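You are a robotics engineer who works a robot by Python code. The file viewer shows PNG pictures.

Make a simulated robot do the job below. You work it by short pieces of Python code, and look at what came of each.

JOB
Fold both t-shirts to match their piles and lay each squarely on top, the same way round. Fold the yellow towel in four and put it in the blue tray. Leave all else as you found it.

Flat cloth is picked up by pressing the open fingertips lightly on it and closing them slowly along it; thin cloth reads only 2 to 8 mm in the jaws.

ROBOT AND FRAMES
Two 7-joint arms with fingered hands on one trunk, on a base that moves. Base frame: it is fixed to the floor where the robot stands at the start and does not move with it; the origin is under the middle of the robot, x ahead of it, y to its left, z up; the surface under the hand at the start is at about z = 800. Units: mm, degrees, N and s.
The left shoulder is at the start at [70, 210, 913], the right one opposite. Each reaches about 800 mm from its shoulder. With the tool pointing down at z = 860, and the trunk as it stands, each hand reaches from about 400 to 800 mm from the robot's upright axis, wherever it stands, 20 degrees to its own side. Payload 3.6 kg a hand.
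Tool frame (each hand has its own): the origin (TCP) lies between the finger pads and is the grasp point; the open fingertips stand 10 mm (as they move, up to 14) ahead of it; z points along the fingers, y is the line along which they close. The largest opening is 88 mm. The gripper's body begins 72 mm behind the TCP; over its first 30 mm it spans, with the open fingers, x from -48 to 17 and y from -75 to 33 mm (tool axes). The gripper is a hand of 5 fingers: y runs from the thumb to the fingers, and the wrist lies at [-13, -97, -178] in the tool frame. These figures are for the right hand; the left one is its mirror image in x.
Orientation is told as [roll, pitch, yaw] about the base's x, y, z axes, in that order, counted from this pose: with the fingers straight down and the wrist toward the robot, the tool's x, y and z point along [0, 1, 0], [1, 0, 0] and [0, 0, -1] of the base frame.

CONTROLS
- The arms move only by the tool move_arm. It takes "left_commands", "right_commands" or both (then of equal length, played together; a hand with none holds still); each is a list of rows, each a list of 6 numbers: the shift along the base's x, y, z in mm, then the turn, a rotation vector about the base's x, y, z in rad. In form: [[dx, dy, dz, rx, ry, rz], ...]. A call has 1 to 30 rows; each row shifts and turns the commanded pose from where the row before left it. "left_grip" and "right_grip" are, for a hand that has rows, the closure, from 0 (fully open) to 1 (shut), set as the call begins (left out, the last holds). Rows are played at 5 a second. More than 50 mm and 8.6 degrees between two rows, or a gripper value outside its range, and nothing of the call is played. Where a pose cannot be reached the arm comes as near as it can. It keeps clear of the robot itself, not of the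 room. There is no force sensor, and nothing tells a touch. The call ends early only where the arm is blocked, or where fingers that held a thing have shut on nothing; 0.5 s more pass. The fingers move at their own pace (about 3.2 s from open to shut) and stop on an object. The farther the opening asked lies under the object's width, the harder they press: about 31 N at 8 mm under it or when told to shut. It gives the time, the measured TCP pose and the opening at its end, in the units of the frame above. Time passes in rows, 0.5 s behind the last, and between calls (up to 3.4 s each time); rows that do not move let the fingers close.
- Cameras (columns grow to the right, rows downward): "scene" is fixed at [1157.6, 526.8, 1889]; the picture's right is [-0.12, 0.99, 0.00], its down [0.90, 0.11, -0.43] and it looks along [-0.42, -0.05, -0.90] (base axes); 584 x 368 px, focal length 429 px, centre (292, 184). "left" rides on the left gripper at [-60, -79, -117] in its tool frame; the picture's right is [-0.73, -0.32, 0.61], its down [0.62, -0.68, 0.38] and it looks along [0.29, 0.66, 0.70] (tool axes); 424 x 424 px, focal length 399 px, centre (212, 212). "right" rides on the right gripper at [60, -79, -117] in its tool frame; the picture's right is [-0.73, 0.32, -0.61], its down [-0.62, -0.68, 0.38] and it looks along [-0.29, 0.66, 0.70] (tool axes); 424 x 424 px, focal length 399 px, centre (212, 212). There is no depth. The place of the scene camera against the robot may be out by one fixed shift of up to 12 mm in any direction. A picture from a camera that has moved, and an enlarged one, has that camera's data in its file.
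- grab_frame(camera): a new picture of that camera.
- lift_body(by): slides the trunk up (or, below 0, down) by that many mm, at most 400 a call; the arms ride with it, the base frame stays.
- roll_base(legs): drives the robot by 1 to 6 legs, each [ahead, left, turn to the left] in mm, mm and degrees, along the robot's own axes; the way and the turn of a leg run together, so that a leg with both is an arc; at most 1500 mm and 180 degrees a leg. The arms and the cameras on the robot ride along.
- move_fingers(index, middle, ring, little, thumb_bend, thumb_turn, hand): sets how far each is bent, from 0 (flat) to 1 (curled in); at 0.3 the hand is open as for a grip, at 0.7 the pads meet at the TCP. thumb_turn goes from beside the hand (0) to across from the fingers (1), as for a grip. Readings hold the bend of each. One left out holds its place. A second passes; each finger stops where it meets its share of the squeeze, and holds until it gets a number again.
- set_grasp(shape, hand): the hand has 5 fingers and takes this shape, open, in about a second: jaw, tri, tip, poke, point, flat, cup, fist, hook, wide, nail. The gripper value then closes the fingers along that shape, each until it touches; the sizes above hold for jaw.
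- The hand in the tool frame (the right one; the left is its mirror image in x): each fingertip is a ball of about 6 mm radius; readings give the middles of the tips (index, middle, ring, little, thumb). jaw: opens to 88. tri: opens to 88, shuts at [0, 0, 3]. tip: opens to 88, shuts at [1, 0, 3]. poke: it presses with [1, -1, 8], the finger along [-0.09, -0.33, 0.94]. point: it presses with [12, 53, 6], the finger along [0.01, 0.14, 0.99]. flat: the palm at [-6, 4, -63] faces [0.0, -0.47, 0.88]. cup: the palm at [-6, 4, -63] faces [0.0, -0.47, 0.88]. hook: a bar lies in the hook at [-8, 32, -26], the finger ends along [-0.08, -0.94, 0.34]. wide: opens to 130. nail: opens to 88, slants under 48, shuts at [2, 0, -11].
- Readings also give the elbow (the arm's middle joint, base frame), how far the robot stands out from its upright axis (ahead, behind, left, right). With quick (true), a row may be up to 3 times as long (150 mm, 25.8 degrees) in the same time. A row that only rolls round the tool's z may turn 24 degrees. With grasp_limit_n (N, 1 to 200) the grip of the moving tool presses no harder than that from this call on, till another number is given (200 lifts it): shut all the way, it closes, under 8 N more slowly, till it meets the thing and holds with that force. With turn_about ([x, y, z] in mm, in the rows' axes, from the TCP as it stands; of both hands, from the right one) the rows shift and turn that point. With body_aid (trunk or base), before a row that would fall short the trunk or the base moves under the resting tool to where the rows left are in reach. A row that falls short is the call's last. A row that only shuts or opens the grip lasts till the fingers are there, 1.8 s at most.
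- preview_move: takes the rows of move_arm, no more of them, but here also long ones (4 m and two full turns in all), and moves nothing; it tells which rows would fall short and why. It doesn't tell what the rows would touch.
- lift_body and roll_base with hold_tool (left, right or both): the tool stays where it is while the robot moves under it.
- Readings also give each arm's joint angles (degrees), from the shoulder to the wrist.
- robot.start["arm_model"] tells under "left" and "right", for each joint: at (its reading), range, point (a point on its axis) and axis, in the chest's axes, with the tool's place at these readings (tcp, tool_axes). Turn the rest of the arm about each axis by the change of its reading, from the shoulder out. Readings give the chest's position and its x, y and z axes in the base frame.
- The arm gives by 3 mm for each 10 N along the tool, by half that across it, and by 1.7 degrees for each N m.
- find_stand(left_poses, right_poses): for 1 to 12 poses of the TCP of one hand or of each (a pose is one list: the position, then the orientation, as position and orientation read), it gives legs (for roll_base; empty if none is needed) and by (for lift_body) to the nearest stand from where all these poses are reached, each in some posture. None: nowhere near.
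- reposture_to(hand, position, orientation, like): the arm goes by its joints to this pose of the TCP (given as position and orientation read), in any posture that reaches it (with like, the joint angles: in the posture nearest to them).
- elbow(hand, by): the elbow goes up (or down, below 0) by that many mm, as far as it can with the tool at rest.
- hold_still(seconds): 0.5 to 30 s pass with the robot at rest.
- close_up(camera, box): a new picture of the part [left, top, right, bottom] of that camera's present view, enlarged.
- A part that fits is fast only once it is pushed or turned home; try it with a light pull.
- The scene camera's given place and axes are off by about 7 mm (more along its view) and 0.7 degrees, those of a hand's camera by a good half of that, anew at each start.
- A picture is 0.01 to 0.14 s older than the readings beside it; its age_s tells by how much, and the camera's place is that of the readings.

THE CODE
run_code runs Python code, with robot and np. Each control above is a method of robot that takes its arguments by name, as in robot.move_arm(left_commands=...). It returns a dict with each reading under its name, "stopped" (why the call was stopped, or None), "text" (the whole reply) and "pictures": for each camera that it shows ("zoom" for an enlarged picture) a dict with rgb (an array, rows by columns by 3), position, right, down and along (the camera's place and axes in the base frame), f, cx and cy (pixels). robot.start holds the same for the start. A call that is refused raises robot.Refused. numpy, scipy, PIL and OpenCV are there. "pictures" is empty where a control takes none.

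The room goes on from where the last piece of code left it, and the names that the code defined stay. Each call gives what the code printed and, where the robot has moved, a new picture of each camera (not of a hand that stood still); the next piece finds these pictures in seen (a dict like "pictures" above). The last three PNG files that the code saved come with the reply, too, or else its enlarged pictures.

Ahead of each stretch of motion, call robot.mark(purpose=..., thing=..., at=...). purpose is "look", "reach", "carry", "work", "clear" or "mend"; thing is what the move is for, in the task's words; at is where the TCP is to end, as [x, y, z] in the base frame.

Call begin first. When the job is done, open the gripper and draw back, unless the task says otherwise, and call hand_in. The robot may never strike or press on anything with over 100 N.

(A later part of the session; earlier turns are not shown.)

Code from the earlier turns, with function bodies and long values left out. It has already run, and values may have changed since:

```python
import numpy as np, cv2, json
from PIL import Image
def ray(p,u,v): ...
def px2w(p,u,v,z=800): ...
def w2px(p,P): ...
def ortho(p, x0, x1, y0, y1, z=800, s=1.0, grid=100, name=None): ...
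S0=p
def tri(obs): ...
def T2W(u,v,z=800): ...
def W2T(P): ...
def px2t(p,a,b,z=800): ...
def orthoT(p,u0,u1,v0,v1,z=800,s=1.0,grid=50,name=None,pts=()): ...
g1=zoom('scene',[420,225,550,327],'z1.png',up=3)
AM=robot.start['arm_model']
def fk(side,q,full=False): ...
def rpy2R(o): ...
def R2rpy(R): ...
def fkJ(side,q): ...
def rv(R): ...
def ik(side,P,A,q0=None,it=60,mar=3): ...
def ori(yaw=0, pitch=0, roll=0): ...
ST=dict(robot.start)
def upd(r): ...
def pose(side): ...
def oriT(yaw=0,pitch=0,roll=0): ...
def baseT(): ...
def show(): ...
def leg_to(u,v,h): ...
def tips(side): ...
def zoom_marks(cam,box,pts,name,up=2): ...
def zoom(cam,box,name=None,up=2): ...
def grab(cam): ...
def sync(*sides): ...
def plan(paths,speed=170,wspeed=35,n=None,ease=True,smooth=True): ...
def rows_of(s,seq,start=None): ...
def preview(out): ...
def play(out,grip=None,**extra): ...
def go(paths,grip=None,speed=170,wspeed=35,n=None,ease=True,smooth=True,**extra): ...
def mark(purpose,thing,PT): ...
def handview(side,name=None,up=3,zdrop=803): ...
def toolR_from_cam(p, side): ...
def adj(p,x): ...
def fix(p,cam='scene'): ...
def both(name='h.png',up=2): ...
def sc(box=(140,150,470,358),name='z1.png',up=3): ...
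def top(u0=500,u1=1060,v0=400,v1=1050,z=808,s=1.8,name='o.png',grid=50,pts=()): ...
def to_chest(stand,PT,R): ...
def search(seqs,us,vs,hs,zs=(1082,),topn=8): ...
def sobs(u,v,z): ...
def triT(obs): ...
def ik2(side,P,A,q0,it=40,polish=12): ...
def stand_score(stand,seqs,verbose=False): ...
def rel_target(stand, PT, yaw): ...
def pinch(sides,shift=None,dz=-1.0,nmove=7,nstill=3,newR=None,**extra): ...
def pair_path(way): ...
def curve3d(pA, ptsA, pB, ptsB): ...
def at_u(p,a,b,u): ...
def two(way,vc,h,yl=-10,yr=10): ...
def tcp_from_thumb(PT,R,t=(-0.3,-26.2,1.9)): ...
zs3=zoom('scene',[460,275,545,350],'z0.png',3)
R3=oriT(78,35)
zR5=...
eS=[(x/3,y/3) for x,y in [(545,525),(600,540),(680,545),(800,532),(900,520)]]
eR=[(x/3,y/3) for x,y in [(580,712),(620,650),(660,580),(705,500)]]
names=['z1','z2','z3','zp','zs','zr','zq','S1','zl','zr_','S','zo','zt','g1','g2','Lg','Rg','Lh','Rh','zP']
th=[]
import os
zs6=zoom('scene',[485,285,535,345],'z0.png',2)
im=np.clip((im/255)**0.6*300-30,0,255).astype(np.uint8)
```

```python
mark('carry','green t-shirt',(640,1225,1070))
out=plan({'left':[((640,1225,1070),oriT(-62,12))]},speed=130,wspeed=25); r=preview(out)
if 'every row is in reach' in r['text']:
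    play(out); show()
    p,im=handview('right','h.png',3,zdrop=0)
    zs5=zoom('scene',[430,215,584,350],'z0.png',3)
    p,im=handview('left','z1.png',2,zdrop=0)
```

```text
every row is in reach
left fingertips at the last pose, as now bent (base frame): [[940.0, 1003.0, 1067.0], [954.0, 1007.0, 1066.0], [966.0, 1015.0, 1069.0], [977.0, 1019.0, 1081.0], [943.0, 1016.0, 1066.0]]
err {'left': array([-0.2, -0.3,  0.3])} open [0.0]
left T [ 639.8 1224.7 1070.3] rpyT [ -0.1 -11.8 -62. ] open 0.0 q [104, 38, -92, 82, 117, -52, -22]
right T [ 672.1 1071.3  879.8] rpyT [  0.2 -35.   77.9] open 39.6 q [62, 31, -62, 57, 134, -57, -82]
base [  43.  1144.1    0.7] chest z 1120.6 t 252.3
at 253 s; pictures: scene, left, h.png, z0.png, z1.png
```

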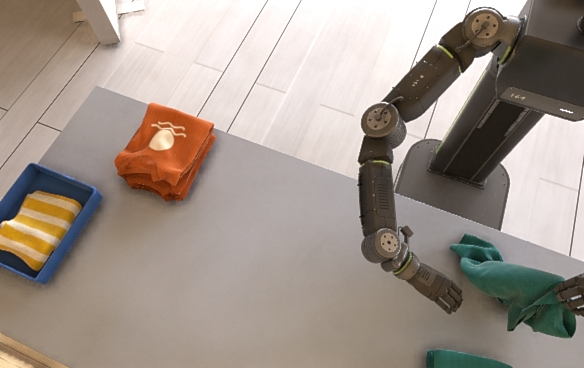

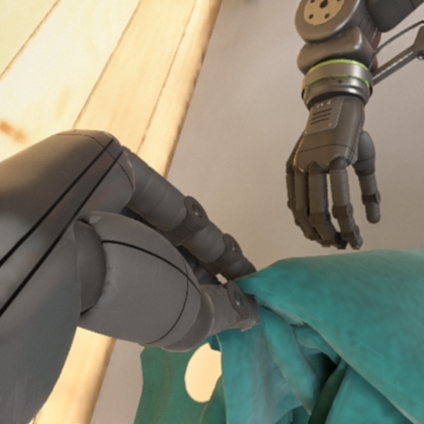

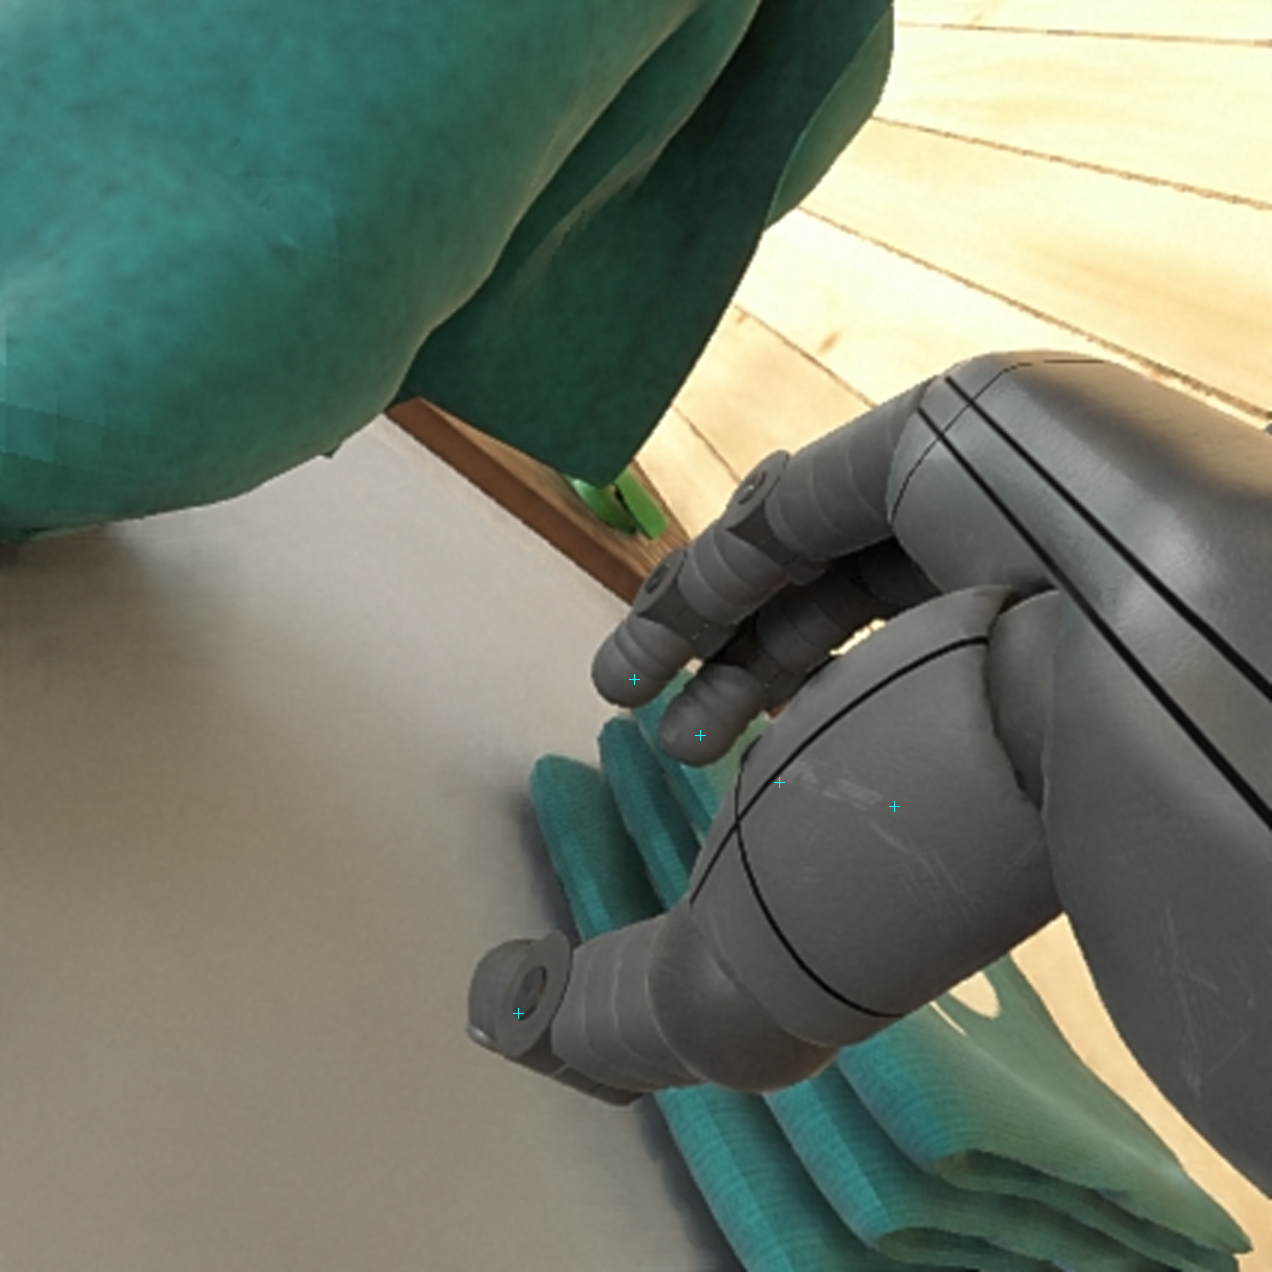

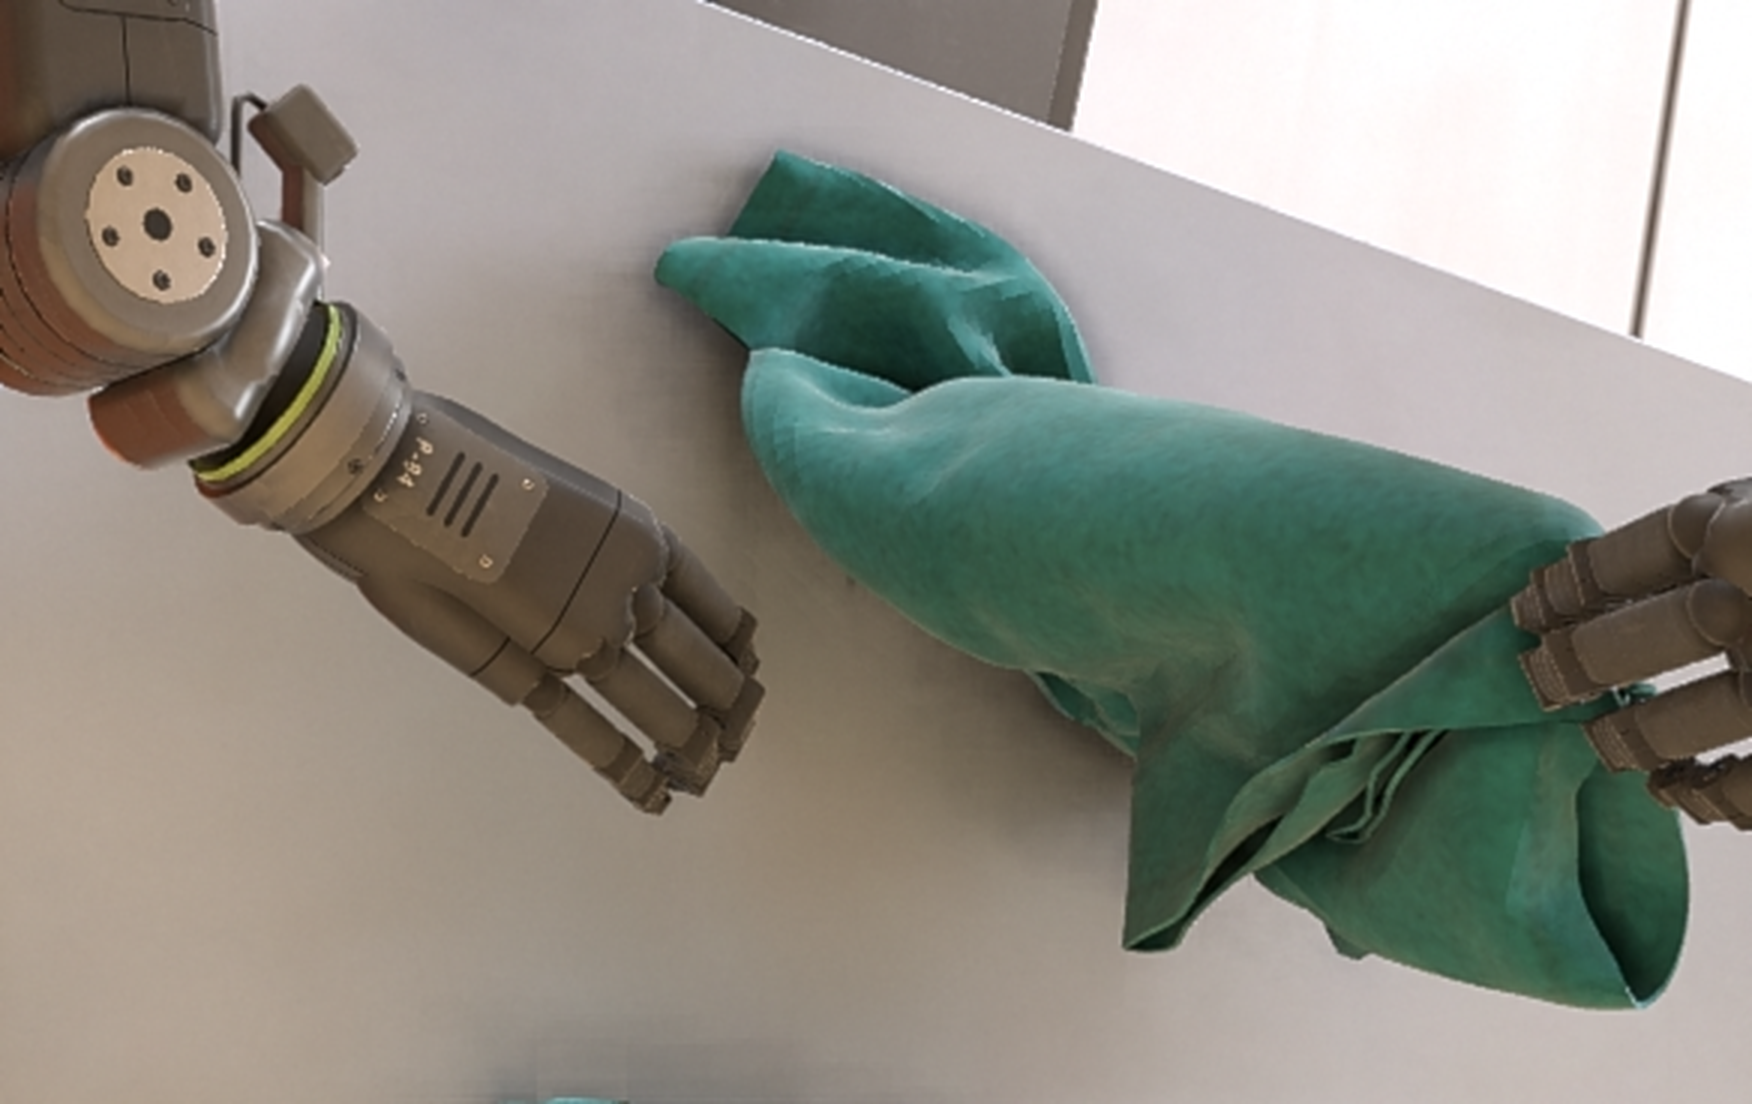

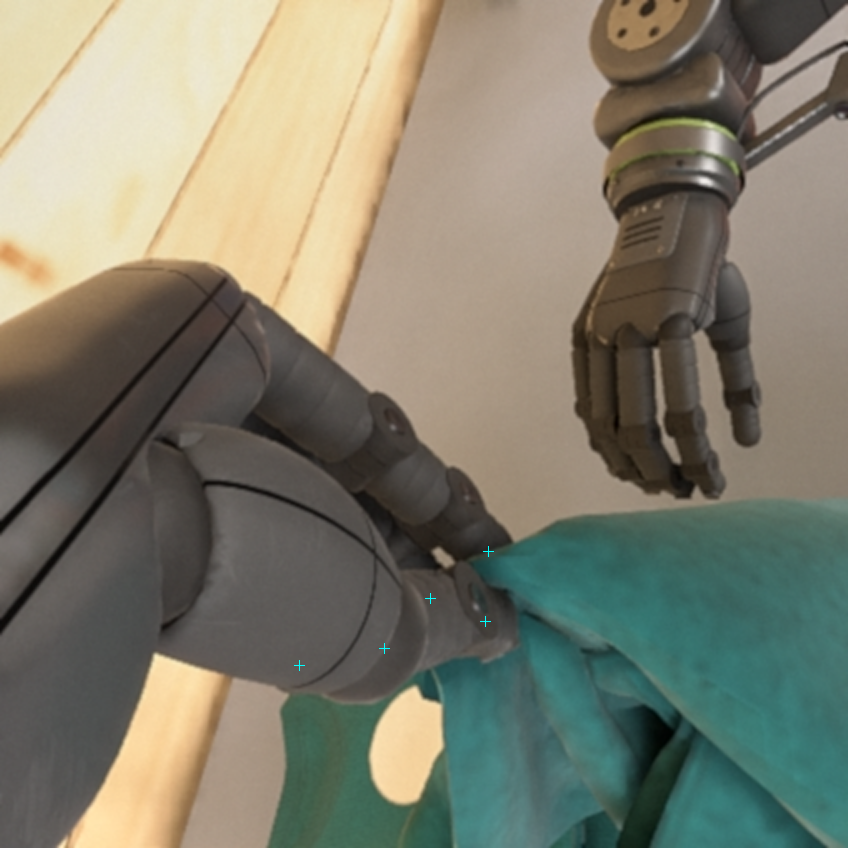

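```python
pR=grab('right')
print('cA',triT([(zs5,1125/3,946/3),(pR,605/3,487/3)]))
print('seam'); curve3d(pR,[(x/3,y/3) for x,y in [(570,477),(520,452),(470,425),(420,397)]],zs5,[(x/3,y/3) for x,y in [(1125,946),(1130,850),(1138,760),(1140,700)]])
print('hem'); curve3d(pR,[(x/3,y/3) for x,y in [(625,465),(665,410),(710,340),(750,265),(775,200),(800,140),(850,60)]],zs5,[(x/3,y/3) for x,y in [(1125,946),(1165,935),(1190,905),(1215,850),(1240,795),(1310,748),(1420,730),(1570,720)]])
zs6=zoom('scene',[495,290,584,345],'z0.png',3)
zR6=zoom('right',[110,20,280,190],'z1.png',2)
```

```text
cA (array([ 699.2, 1210.5,  894.8]), array([0.3, 0.3]))
seam
(190.0, 159.0) [ 690.8 1210.6  891.5] [0. 0.]
(173.33333333333334, 150.66666666666666) [ 677.4 1210.   888.7] [0. 0.]
(156.66666666666666, 141.66666666666666) [ 664.4 1209.7  886.2] [0.1 0.1]
(140.0, 132.33333333333334) [ 651.8 1209.4  884.2] [0.1 0.1]
hem
(208.33333333333334, 155.0) [ 699. 1211.  902.] [0.1 0.1]
(221.66666666666666, 136.66666666666666) [ 697.3 1211.3  917.8] [0.1 0.1]
(236.66666666666666, 113.33333333333333) [ 692.6 1208.   936.2] [0.1 0.1]
(250.0, 88.33333333333333) [ 685.6 1203.5  953.5] [0.1 0.1]
(258.3333333333333, 66.66666666666667) [ 679.1 1200.7  966. ] [0.1 0.1]
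(266.6666666666667, 46.666666666666664) [ 673.8 1198.9  977.3] [0.1 0.1]
(283.3333333333333, 20.0) [ 670.3 1198.8  994.6] [0. 0.]
at 253 s; pictures: z0.png, z1.png
```

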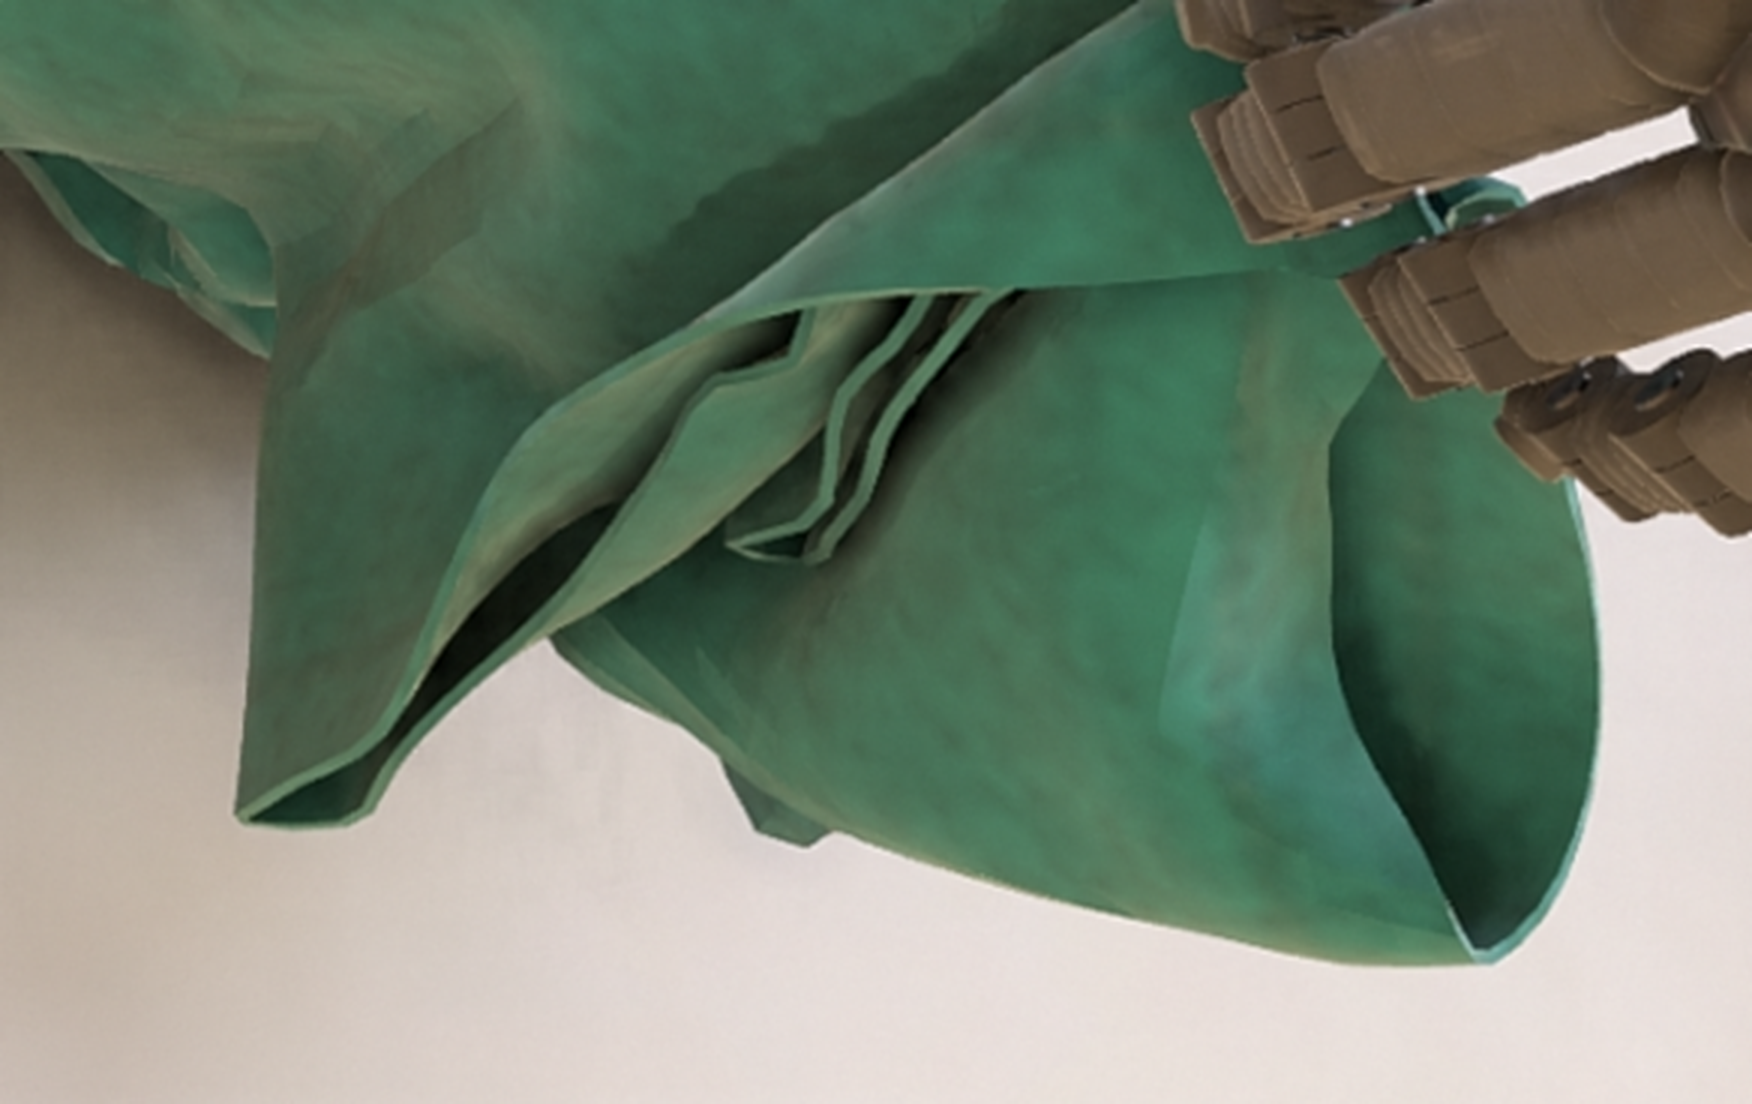

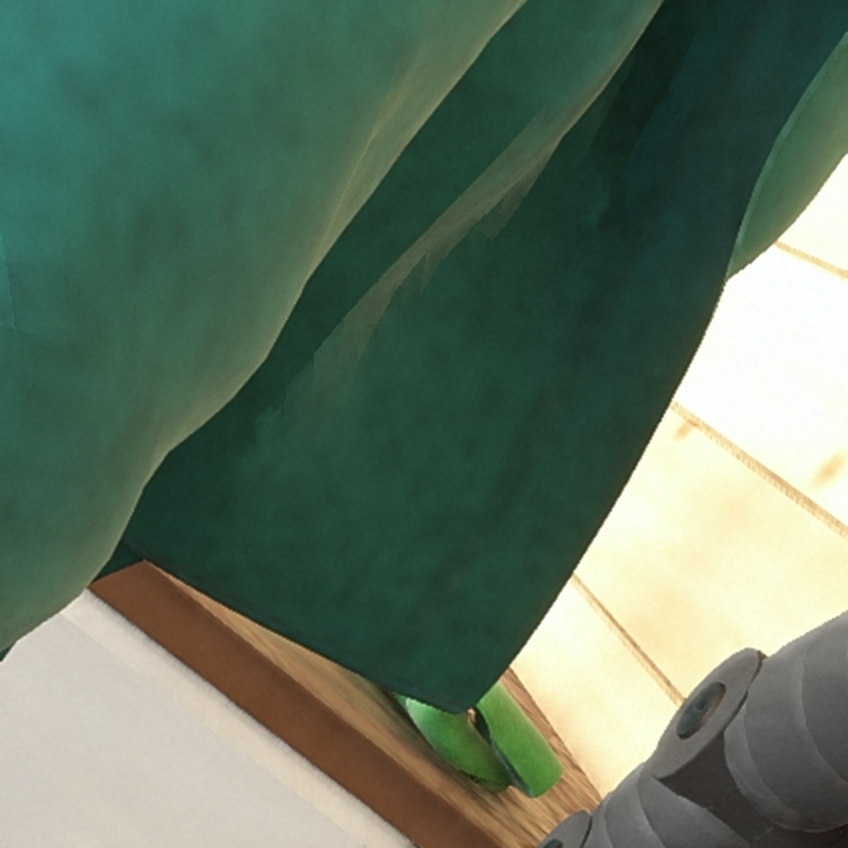

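```python
b=baseT()
for yaw,roll,pitch in [(90,0,0),(90,20,0),(80,35,0),(70,35,0),(70,50,0),(55,50,0),(55,65,0),(40,60,0),(70,50,15),(60,45,20)]:
    R=oriT(yaw,pitch,roll)
    print(yaw,roll,pitch,'z',W2T(R[:,2]).round(2),'y',W2T(R[:,1]).round(2),'wrist',(W2T(T2W(686,1211,908)+R@np.array([-13,-97,-178]))).round(),'cam',(W2T(T2W(686,1211,908)+R@np.array([60,-79,-117]))).round())
    stand_score((b[0],b[1],b[2],1121),{'right':[((686,1211,908),R)]},True)
```

```text
90 0 0 z [ 0.  0. -1.] y [0. 1. 0.] wrist [ 699. 1114. 1086.] cam [ 626. 1132. 1025.]
right (686, 1211, 908) FAIL 12.934777392903746
90 20 0 z [-0.34  0.   -0.94] y [0. 1. 0.] wrist [ 759. 1114. 1071.] cam [ 670. 1132. 1038.]
right (686, 1211, 908) FAIL 299.82299509508044
80 35 0 z [-0.56  0.1  -0.82] y [0.17 0.98 0.  ] wrist [ 780. 1096. 1046.] cam [ 690. 1130. 1038.]
right (686, 1211, 908) FAIL 149.68536117915102
70 35 0 z [-0.54  0.2  -0.82] y [0.34 0.94 0.  ] wrist [ 759. 1081. 1046.] cam [ 676. 1131. 1038.]
right (686, 1211, 908) FAIL 94.47806053917614
70 50 0 z [-0.72  0.26 -0.64] y [0.34 0.94 0.  ] wrist [ 789. 1070. 1012.] cam [ 707. 1119. 1029.]
right (686, 1211, 908) FAIL 65.57834387691243
55 50 0 z [-0.63  0.44 -0.64] y [0.57 0.82 0.  ] wrist [ 749. 1049. 1012.] cam [ 683. 1117. 1029.]
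right (686, 1211, 908) FAIL 59.39807650144998
55 65 0 z [-0.74  0.52 -0.42] y [0.57 0.82 0.  ] wrist [ 767. 1036.  971.] cam [ 707. 1100. 1012.]
right (686, 1211, 908) FAIL 335.2228482848565
40 60 0 z [-0.56  0.66 -0.5 ] y [0.77 0.64 0.  ] wrist [ 715. 1026.  986.] cam [ 671. 1106. 1018.]
right (686, 1211, 908) FAIL 36.41316074576571
70 50 15 z [-0.66  0.42 -0.62] y [0.33 0.91 0.26] wrist [ 781. 1048.  984.] cam [ 697. 1092. 1005.]
right (686, 1211, 908) FAIL 60.61479515412837
60 45 20 z [-0.49  0.56 -0.66] y [0.47 0.81 0.34] wrist [ 737. 1030.  984.] cam [ 662. 1089.  999.]
right (686, 1211, 908) FAIL 113.76465009548036
at 253 s; pictures: none, as the robot has not moved
```

```python
Rg=oriT(55,0,50)
seqs={'right':[((672,1071,880),R3),((740,1165,950),Rg),((686,1211,908),Rg)],'left':[((640,1225,1070),oriT(-62,12))]}
res=search(seqs,[180,230,280],[1040,1100,1160],[0,15,30],zs=(1121,),topn=10)
stand_score(res[0][1:],seqs,True)
```

```text
[  21.4  180.  1040.    15.  1121. ]
[  20.9  180.  1100.     0.  1121. ]
[  20.6  180.  1160.    15.  1121. ]
[  20.6  230.  1160.    15.  1121. ]
[  20.5  180.  1100.    15.  1121. ]
[  19.8  230.  1040.    15.  1121. ]
[  19.6  230.  1100.    15.  1121. ]
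[  18.3  180.  1160.     0.  1121. ]
[  17.3  230.  1040.     0.  1121. ]
[  16.8  180.  1040.    30.  1121. ]
right (672, 1071, 880) [ 72.  63. -97. 114. -22.   9.  92.] 30
right (740, 1165, 950) [ 101.   27. -124.   70.   -1.   45.  151.] 21
right (686, 1211, 908) [  97.   25. -123.   80.   -1.   32.  149.] 23
left (640, 1225, 1070) [106.  47. -93. 103. 123. -51. -27.] 30
at 253 s; pictures: none, as the robot has not moved
```

```python
print([k for k in ST.keys()])
def stand_score2(stand,seqs,verbose=False):
    worst=1e9
    for s,seq in seqs.items():
        q=np.array(ST[s+'_joints'] if s+'_joints' in ST else ST[[k for k in ST if k.startswith(s) and 'joint' in k][0]],float)
        lo,hi=np.array(AM[s]['range']).T; lo=lo.copy(); lo[1]=-15; lo[3]=20
        for PT,R in seq:
            P,A=to_chest(stand,PT,R); q,e=ik2(s,P,A,q,polish=6)
            if e>2:
                if verbose: print(s,PT,'FAIL',e)
                return -100-e
            m=np.minimum(q-lo,hi-q).min()
            if verbose: print(s,np.round(PT),q.round(),round(m))
            worst=min(worst,m)
    return worst
for st in [(190,1060,10,1121),(190,1100,0,1121),(200,1040,15,1121)]:
    for Rg in [oriT(55,0,50),oriT(50,0,40),oriT(60,0,30)]:
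        seqs={'right':[((672,1071,880),R3),((740,1165,950),Rg),((686,1211,908),Rg)]}
        print(st,stand_score2(st,seqs,True))
```

```text
['stopped', 'text', 'time_s', 'left_position', 'left_orientation', 'left_opening', 'left_shape', 'left_bend', 'left_fingertips', 'left_joint angles', 'left_elbow', 'right_position', 'right_orientation', 'right_opening', 'right_shape', 'right_bend', 'right_fingertips', 'right_joint angles', 'right_elbow', 'trunk travel left (down, up)', 'robot x, y, heading', 'stands out', 'chest position', 'chest axes', 'pictures', 'arm_model', "left joints allow a turn about the tool's z of", "right joints allow a turn about the tool's z of"]
right [ 672 1071  880] [ 42.  56. -59. 112. 108. -25. -48.] 32
right [ 740 1165  950] [ 76.  27. -77.  68. 128. -58.  -3.] 23
right [ 686 1211  908] [ 72.  26. -82.  79. 122. -46.   3.] 35
(190, 1060, 10, 1121) 23.013069873427185
right [ 672 1071  880] [ 42.  56. -59. 112. 108. -25. -48.] 32
right [ 740 1165  950] [ 84.  31. -88.  79. 121. -46.   6.] 35
right [ 686 1211  908] [ 78.  28. -88.  88. 106. -38.  20.] 43
(190, 1060, 10, 1121) 31.696409384112442
right [ 672 1071  880] [ 42.  56. -59. 112. 108. -25. -48.] 32
right [ 740 1165  950] [ 88.  28. -91.  75. 121. -52.  -4.] 29
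right [ 686 1211  908] [ 84.  25. -93.  85. 110. -43.   9.] 38
(190, 1060, 10, 1121) 28.808856014712944
right [ 672 1071  880] [ 46.  46. -61. 104. 114. -35. -57.] 40
right [ 740 1165  950] [ 79.  15. -81.  55. 133. -65. -12.] 16
right [ 686 1211  908] [ 72.  16. -81.  70. 125. -53.  -4.] 28
(190, 1100, 0, 1121) 16.40676490501737
right [ 672 1071  880] [ 46.  46. -61. 104. 114. -35. -57.] 40
right [ 740 1165  950] [ 84.  20. -88.  69. 126. -53.  -3.] 28
right [ 686 1211  908] [ 80.  19. -90.  80. 116. -42.   8.] 34
(190, 1100, 0, 1121) 28.453713814330918
right [ 672 1071  880] [ 46.  46. -61. 104. 114. -35. -57.] 40
right [ 740 1165  950] [ 89.  16. -93.  65. 128. -57. -14.] 24
right [ 686 1211  908] [ 85.  16. -95.  77. 118. -46.  -2.] 31
(190, 1100, 0, 1121) 24.293177926629717
right [ 672 1071  880] [ 40.  62. -60. 118. 102. -19. -41.] 26
right [ 740 1165  950] [ 75.  35. -79.  77. 127. -53.   1.] 28
right [ 686 1211  908] [ 70.  32. -80.  85. 117. -42.   9.] 39
(200, 1040, 15, 1121) 26.04384324478606
right [ 672 1071  880] [ 40.  62. -60. 118. 102. -19. -41.] 26
right [ 740 1165  950] [ 83.  38. -87.  86. 116. -44.  13.] 37
right [ 686 1211  908] [ 80.  34. -91.  94. 102. -34.  28.] 47
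(200, 1040, 15, 1121) 26.04384324478606
right [ 672 1071  880] [ 40.  62. -60. 118. 102. -19. -41.] 26
right [ 740 1165  950] [ 88.  34. -92.  83. 118. -49.   2.] 32
right [ 686 1211  908] [ 85.  30. -95.  91. 106. -39.  16.] 42
(200, 1040, 15, 1121) 26.04384324478606
at 253 s; pictures: none, as the robot has not moved
```

```python
mark('reach','green t-shirt hem corner',(686,1211,908))
r=upd(robot.roll_base(legs=[leg_to(190,1060,10)],hold_tool='both')); sync(); show()
Rg=oriT(57,0,48)
zdir=W2T(Rg[:,2]); print(zdir)
pre=np.array([686,1211,908])-55*zdir
out=plan({'right':[((712,1130,930),oriT(68,15,25)),(tuple(pre),Rg)]},speed=140,wspeed=38); print(len(out['right'])); r=preview(out)
if 'every row is in reach' in r['text']:
    play(out); show(); print(W2T(tips('right')).round(1))
    p,im=handview('right','h.png',3,zdrop=0)
    zs5=zoom('scene',[470,250,584,350],'z0.png',2)
```

```text
left T [ 641.3 1223.4 1070.4] rpyT [  0. -12. -62.] open 0.0 q [106, 54, -90, 112, 116, -51, -17]
right T [ 673.4 1069.7  880.2] rpyT [  0.1 -35.1  77.8] open 39.6 q [54, 59, -74, 112, 122, -19, -59]
base [ 188.3 1061.8   10.1] chest z 1121.4 t 256.9
[-0.62325369  0.40474568 -0.66913061]
9
every row is in reach
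right fingertips at the last pose, as now bent (base frame): [[1028.0, 974.0, 946.0], [1034.0, 967.0, 936.0], [1043.0, 959.0, 928.0], [1054.0, 948.0, 925.0], [991.0, 937.0, 943.0]]
err {'right': array([ 0.1,  0.8, -0. ])} open [39.6]
left T [ 641.5 1223.7 1070.1] rpyT [ -0.1 -12.  -62. ] open 0.0 q [106, 54, -90, 112, 116, -51, -17]
right T [ 720.4 1189.6  944.8] rpyT [48.   0.1 57.2] open 39.6 q [81, 26, -86, 72, 133, -52, -5]
base [ 188.2 1061.9   10.1] chest z 1121.6 t 259.7
[[ 730.3 1214.5  945.4]
 [ 737.7 1208.8  936.1]
 [ 747.5 1203.5  927.3]
 [ 762.5 1195.6  924.3]
 [ 704.8 1168.6  943.9]]
at 260 s; pictures: scene, right, h.png, z0.png
```

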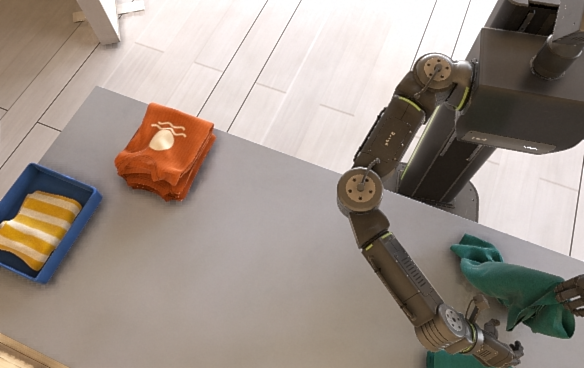

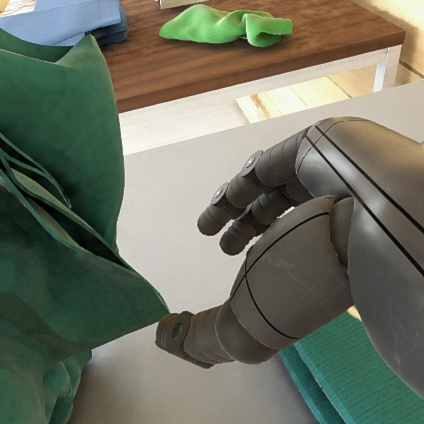

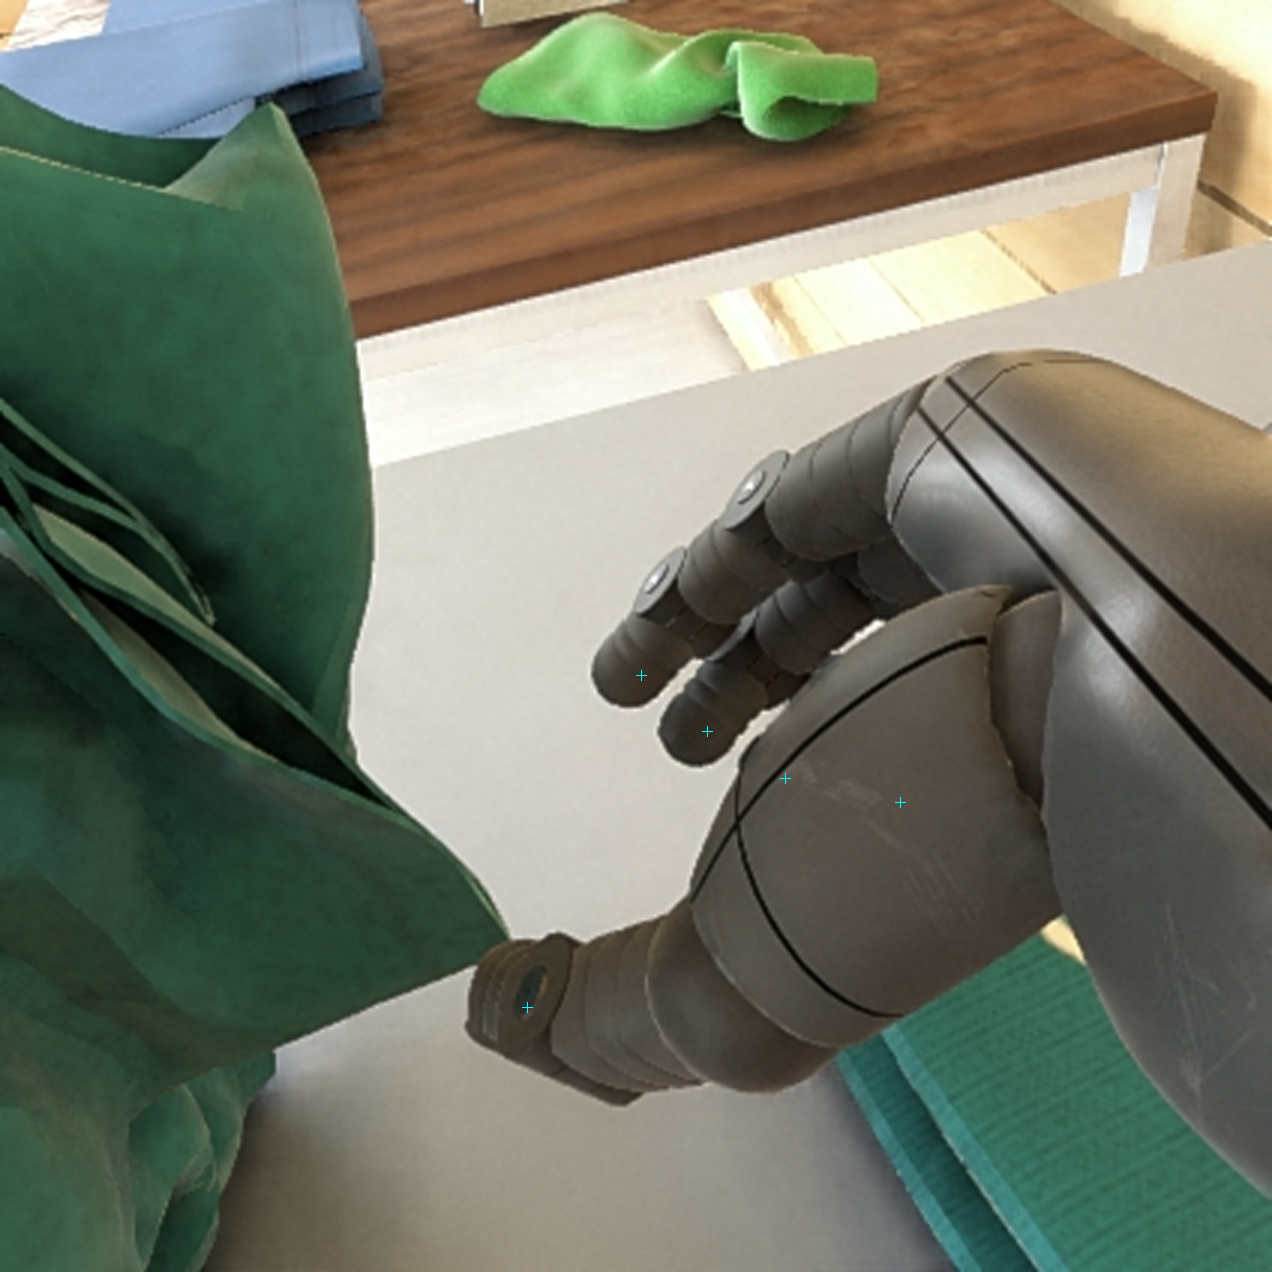

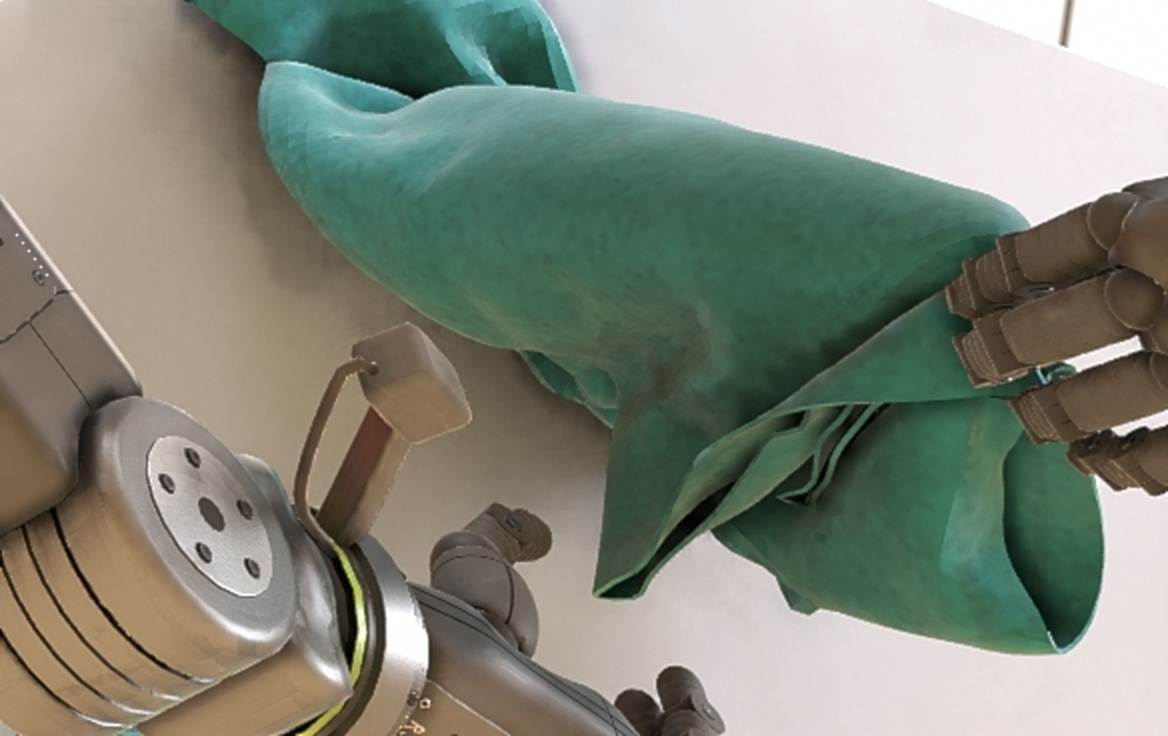

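```python
print(w2px(p,np.array([T2W(699.2,1210.5,894.8),T2W(692.6,1208,936.2),T2W(664.4,1209.7,886.2)]))*3)
r=go({'right':[((704,1207,924),Rg),((683,1211,909),Rg)]},speed=70)
print(W2T(tips('right')).round(1))
p,im=handview('right','h.png',2,zdrop=0)
zs5=zoom('scene',[500,290,570,350],'z0.png',2)
```

```text
[[ 510.08813247  947.25714336]
 [ 408.34083514  819.92338782]
 [ 324.21712311 1035.75714611]]
err {'right': array([0.5, 0.4, 0.1])} open [39.6]
[[ 693.5 1236.3  909.7]
 [ 700.9 1230.7  900.5]
 [ 710.7 1225.3  891.7]
 [ 725.6 1217.5  888.7]
 [ 667.9 1190.4  908.2]]
at 261 s; pictures: scene, right, h.png, z0.png
```

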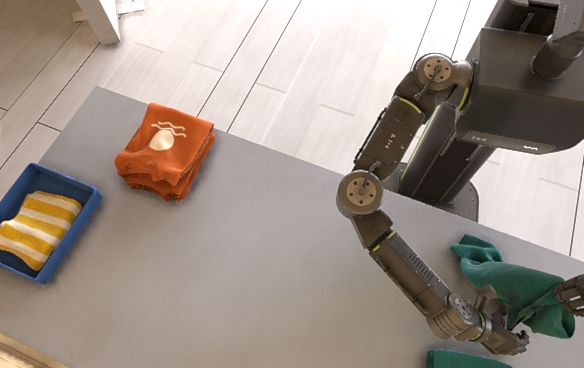

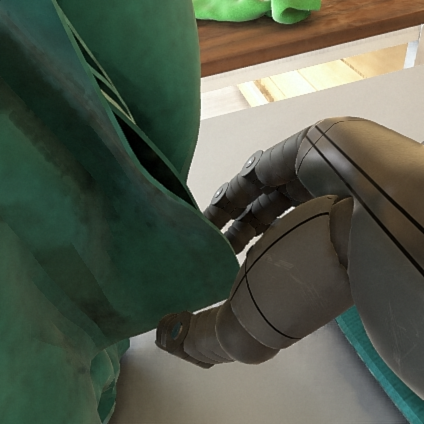

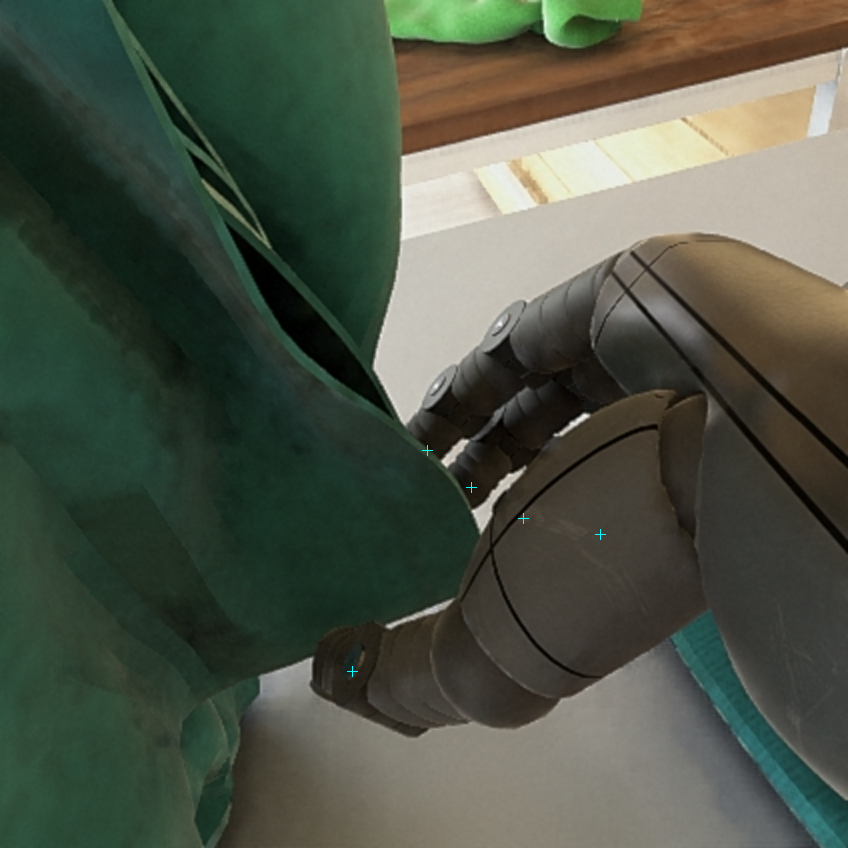

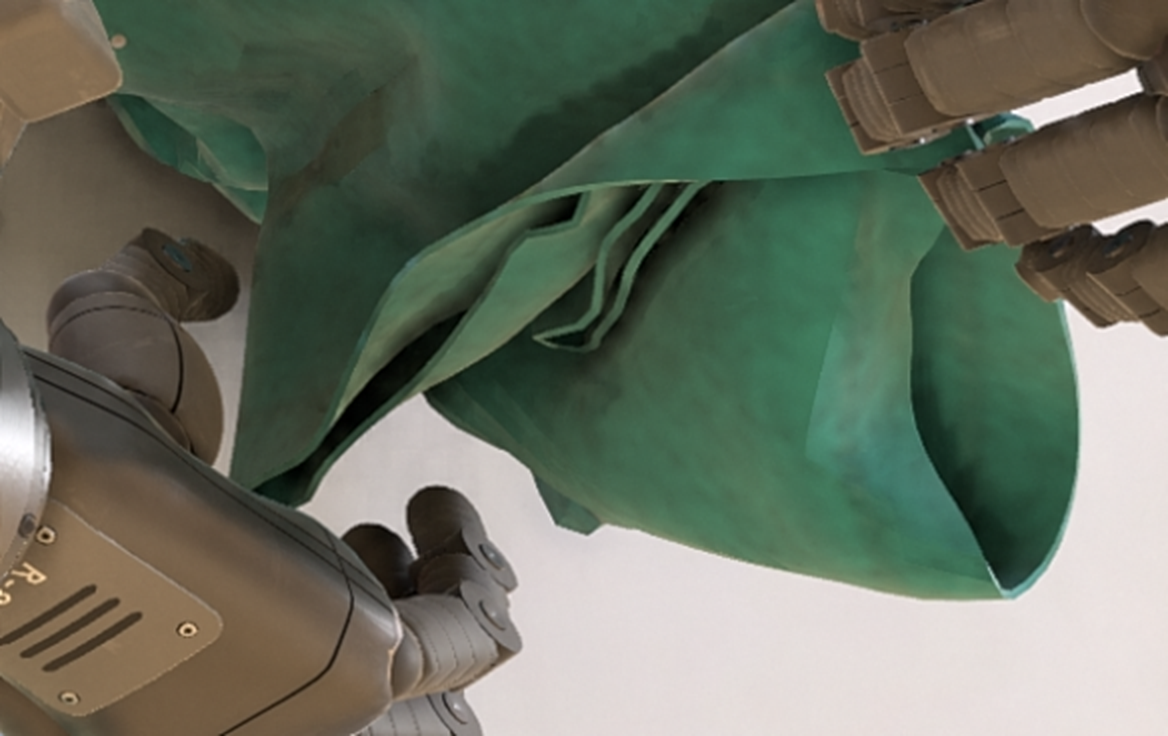

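```python
pinch(['right'],{'right':0},dz=0,nmove=6,nstill=3,grasp_limit_n=28)
mark('carry','green t-shirt',(690,1085,1110))
out=plan({'right':[((712,1130,985),oriT(42,5,32)),((690,1085,1105),oriT(22,12,12))]},speed=150,wspeed=30); r=preview(out)
if 'every row is in reach' in r['text']:
    play(out); show()
    both('h.png')
    zs5=zoom('scene',[430,230,584,368],'z0.png',3)
```

```text
err {'right': array([0.5, 0.3, 0. ])} open [0.0]
every row is in reach
right fingertips at the last pose, as now bent (base frame): [[960.0, 868.0, 1103.0], [959.0, 853.0, 1098.0], [958.0, 839.0, 1099.0], [959.0, 824.0, 1107.0], [952.0, 861.0, 1101.0]]
err {'right': array([ 0.7,  0.6, -0.5])} open [0.0]
left T [ 641.7 1223.3 1070.1] rpyT [ -0.1 -12.  -62. ] open 0.0 q [106, 54, -90, 112, 116, -50, -17]
right T [ 690.7 1085.6 1104.5] rpyT [ 11.9 -12.   22.1] open 0.0 q [134, 44, -114, 122, 76, -51, 80]
base [ 188.2 1061.9   10.1] chest z 1122.2 t 267.8
at 269 s; pictures: scene, right, h.png, z0.png
```

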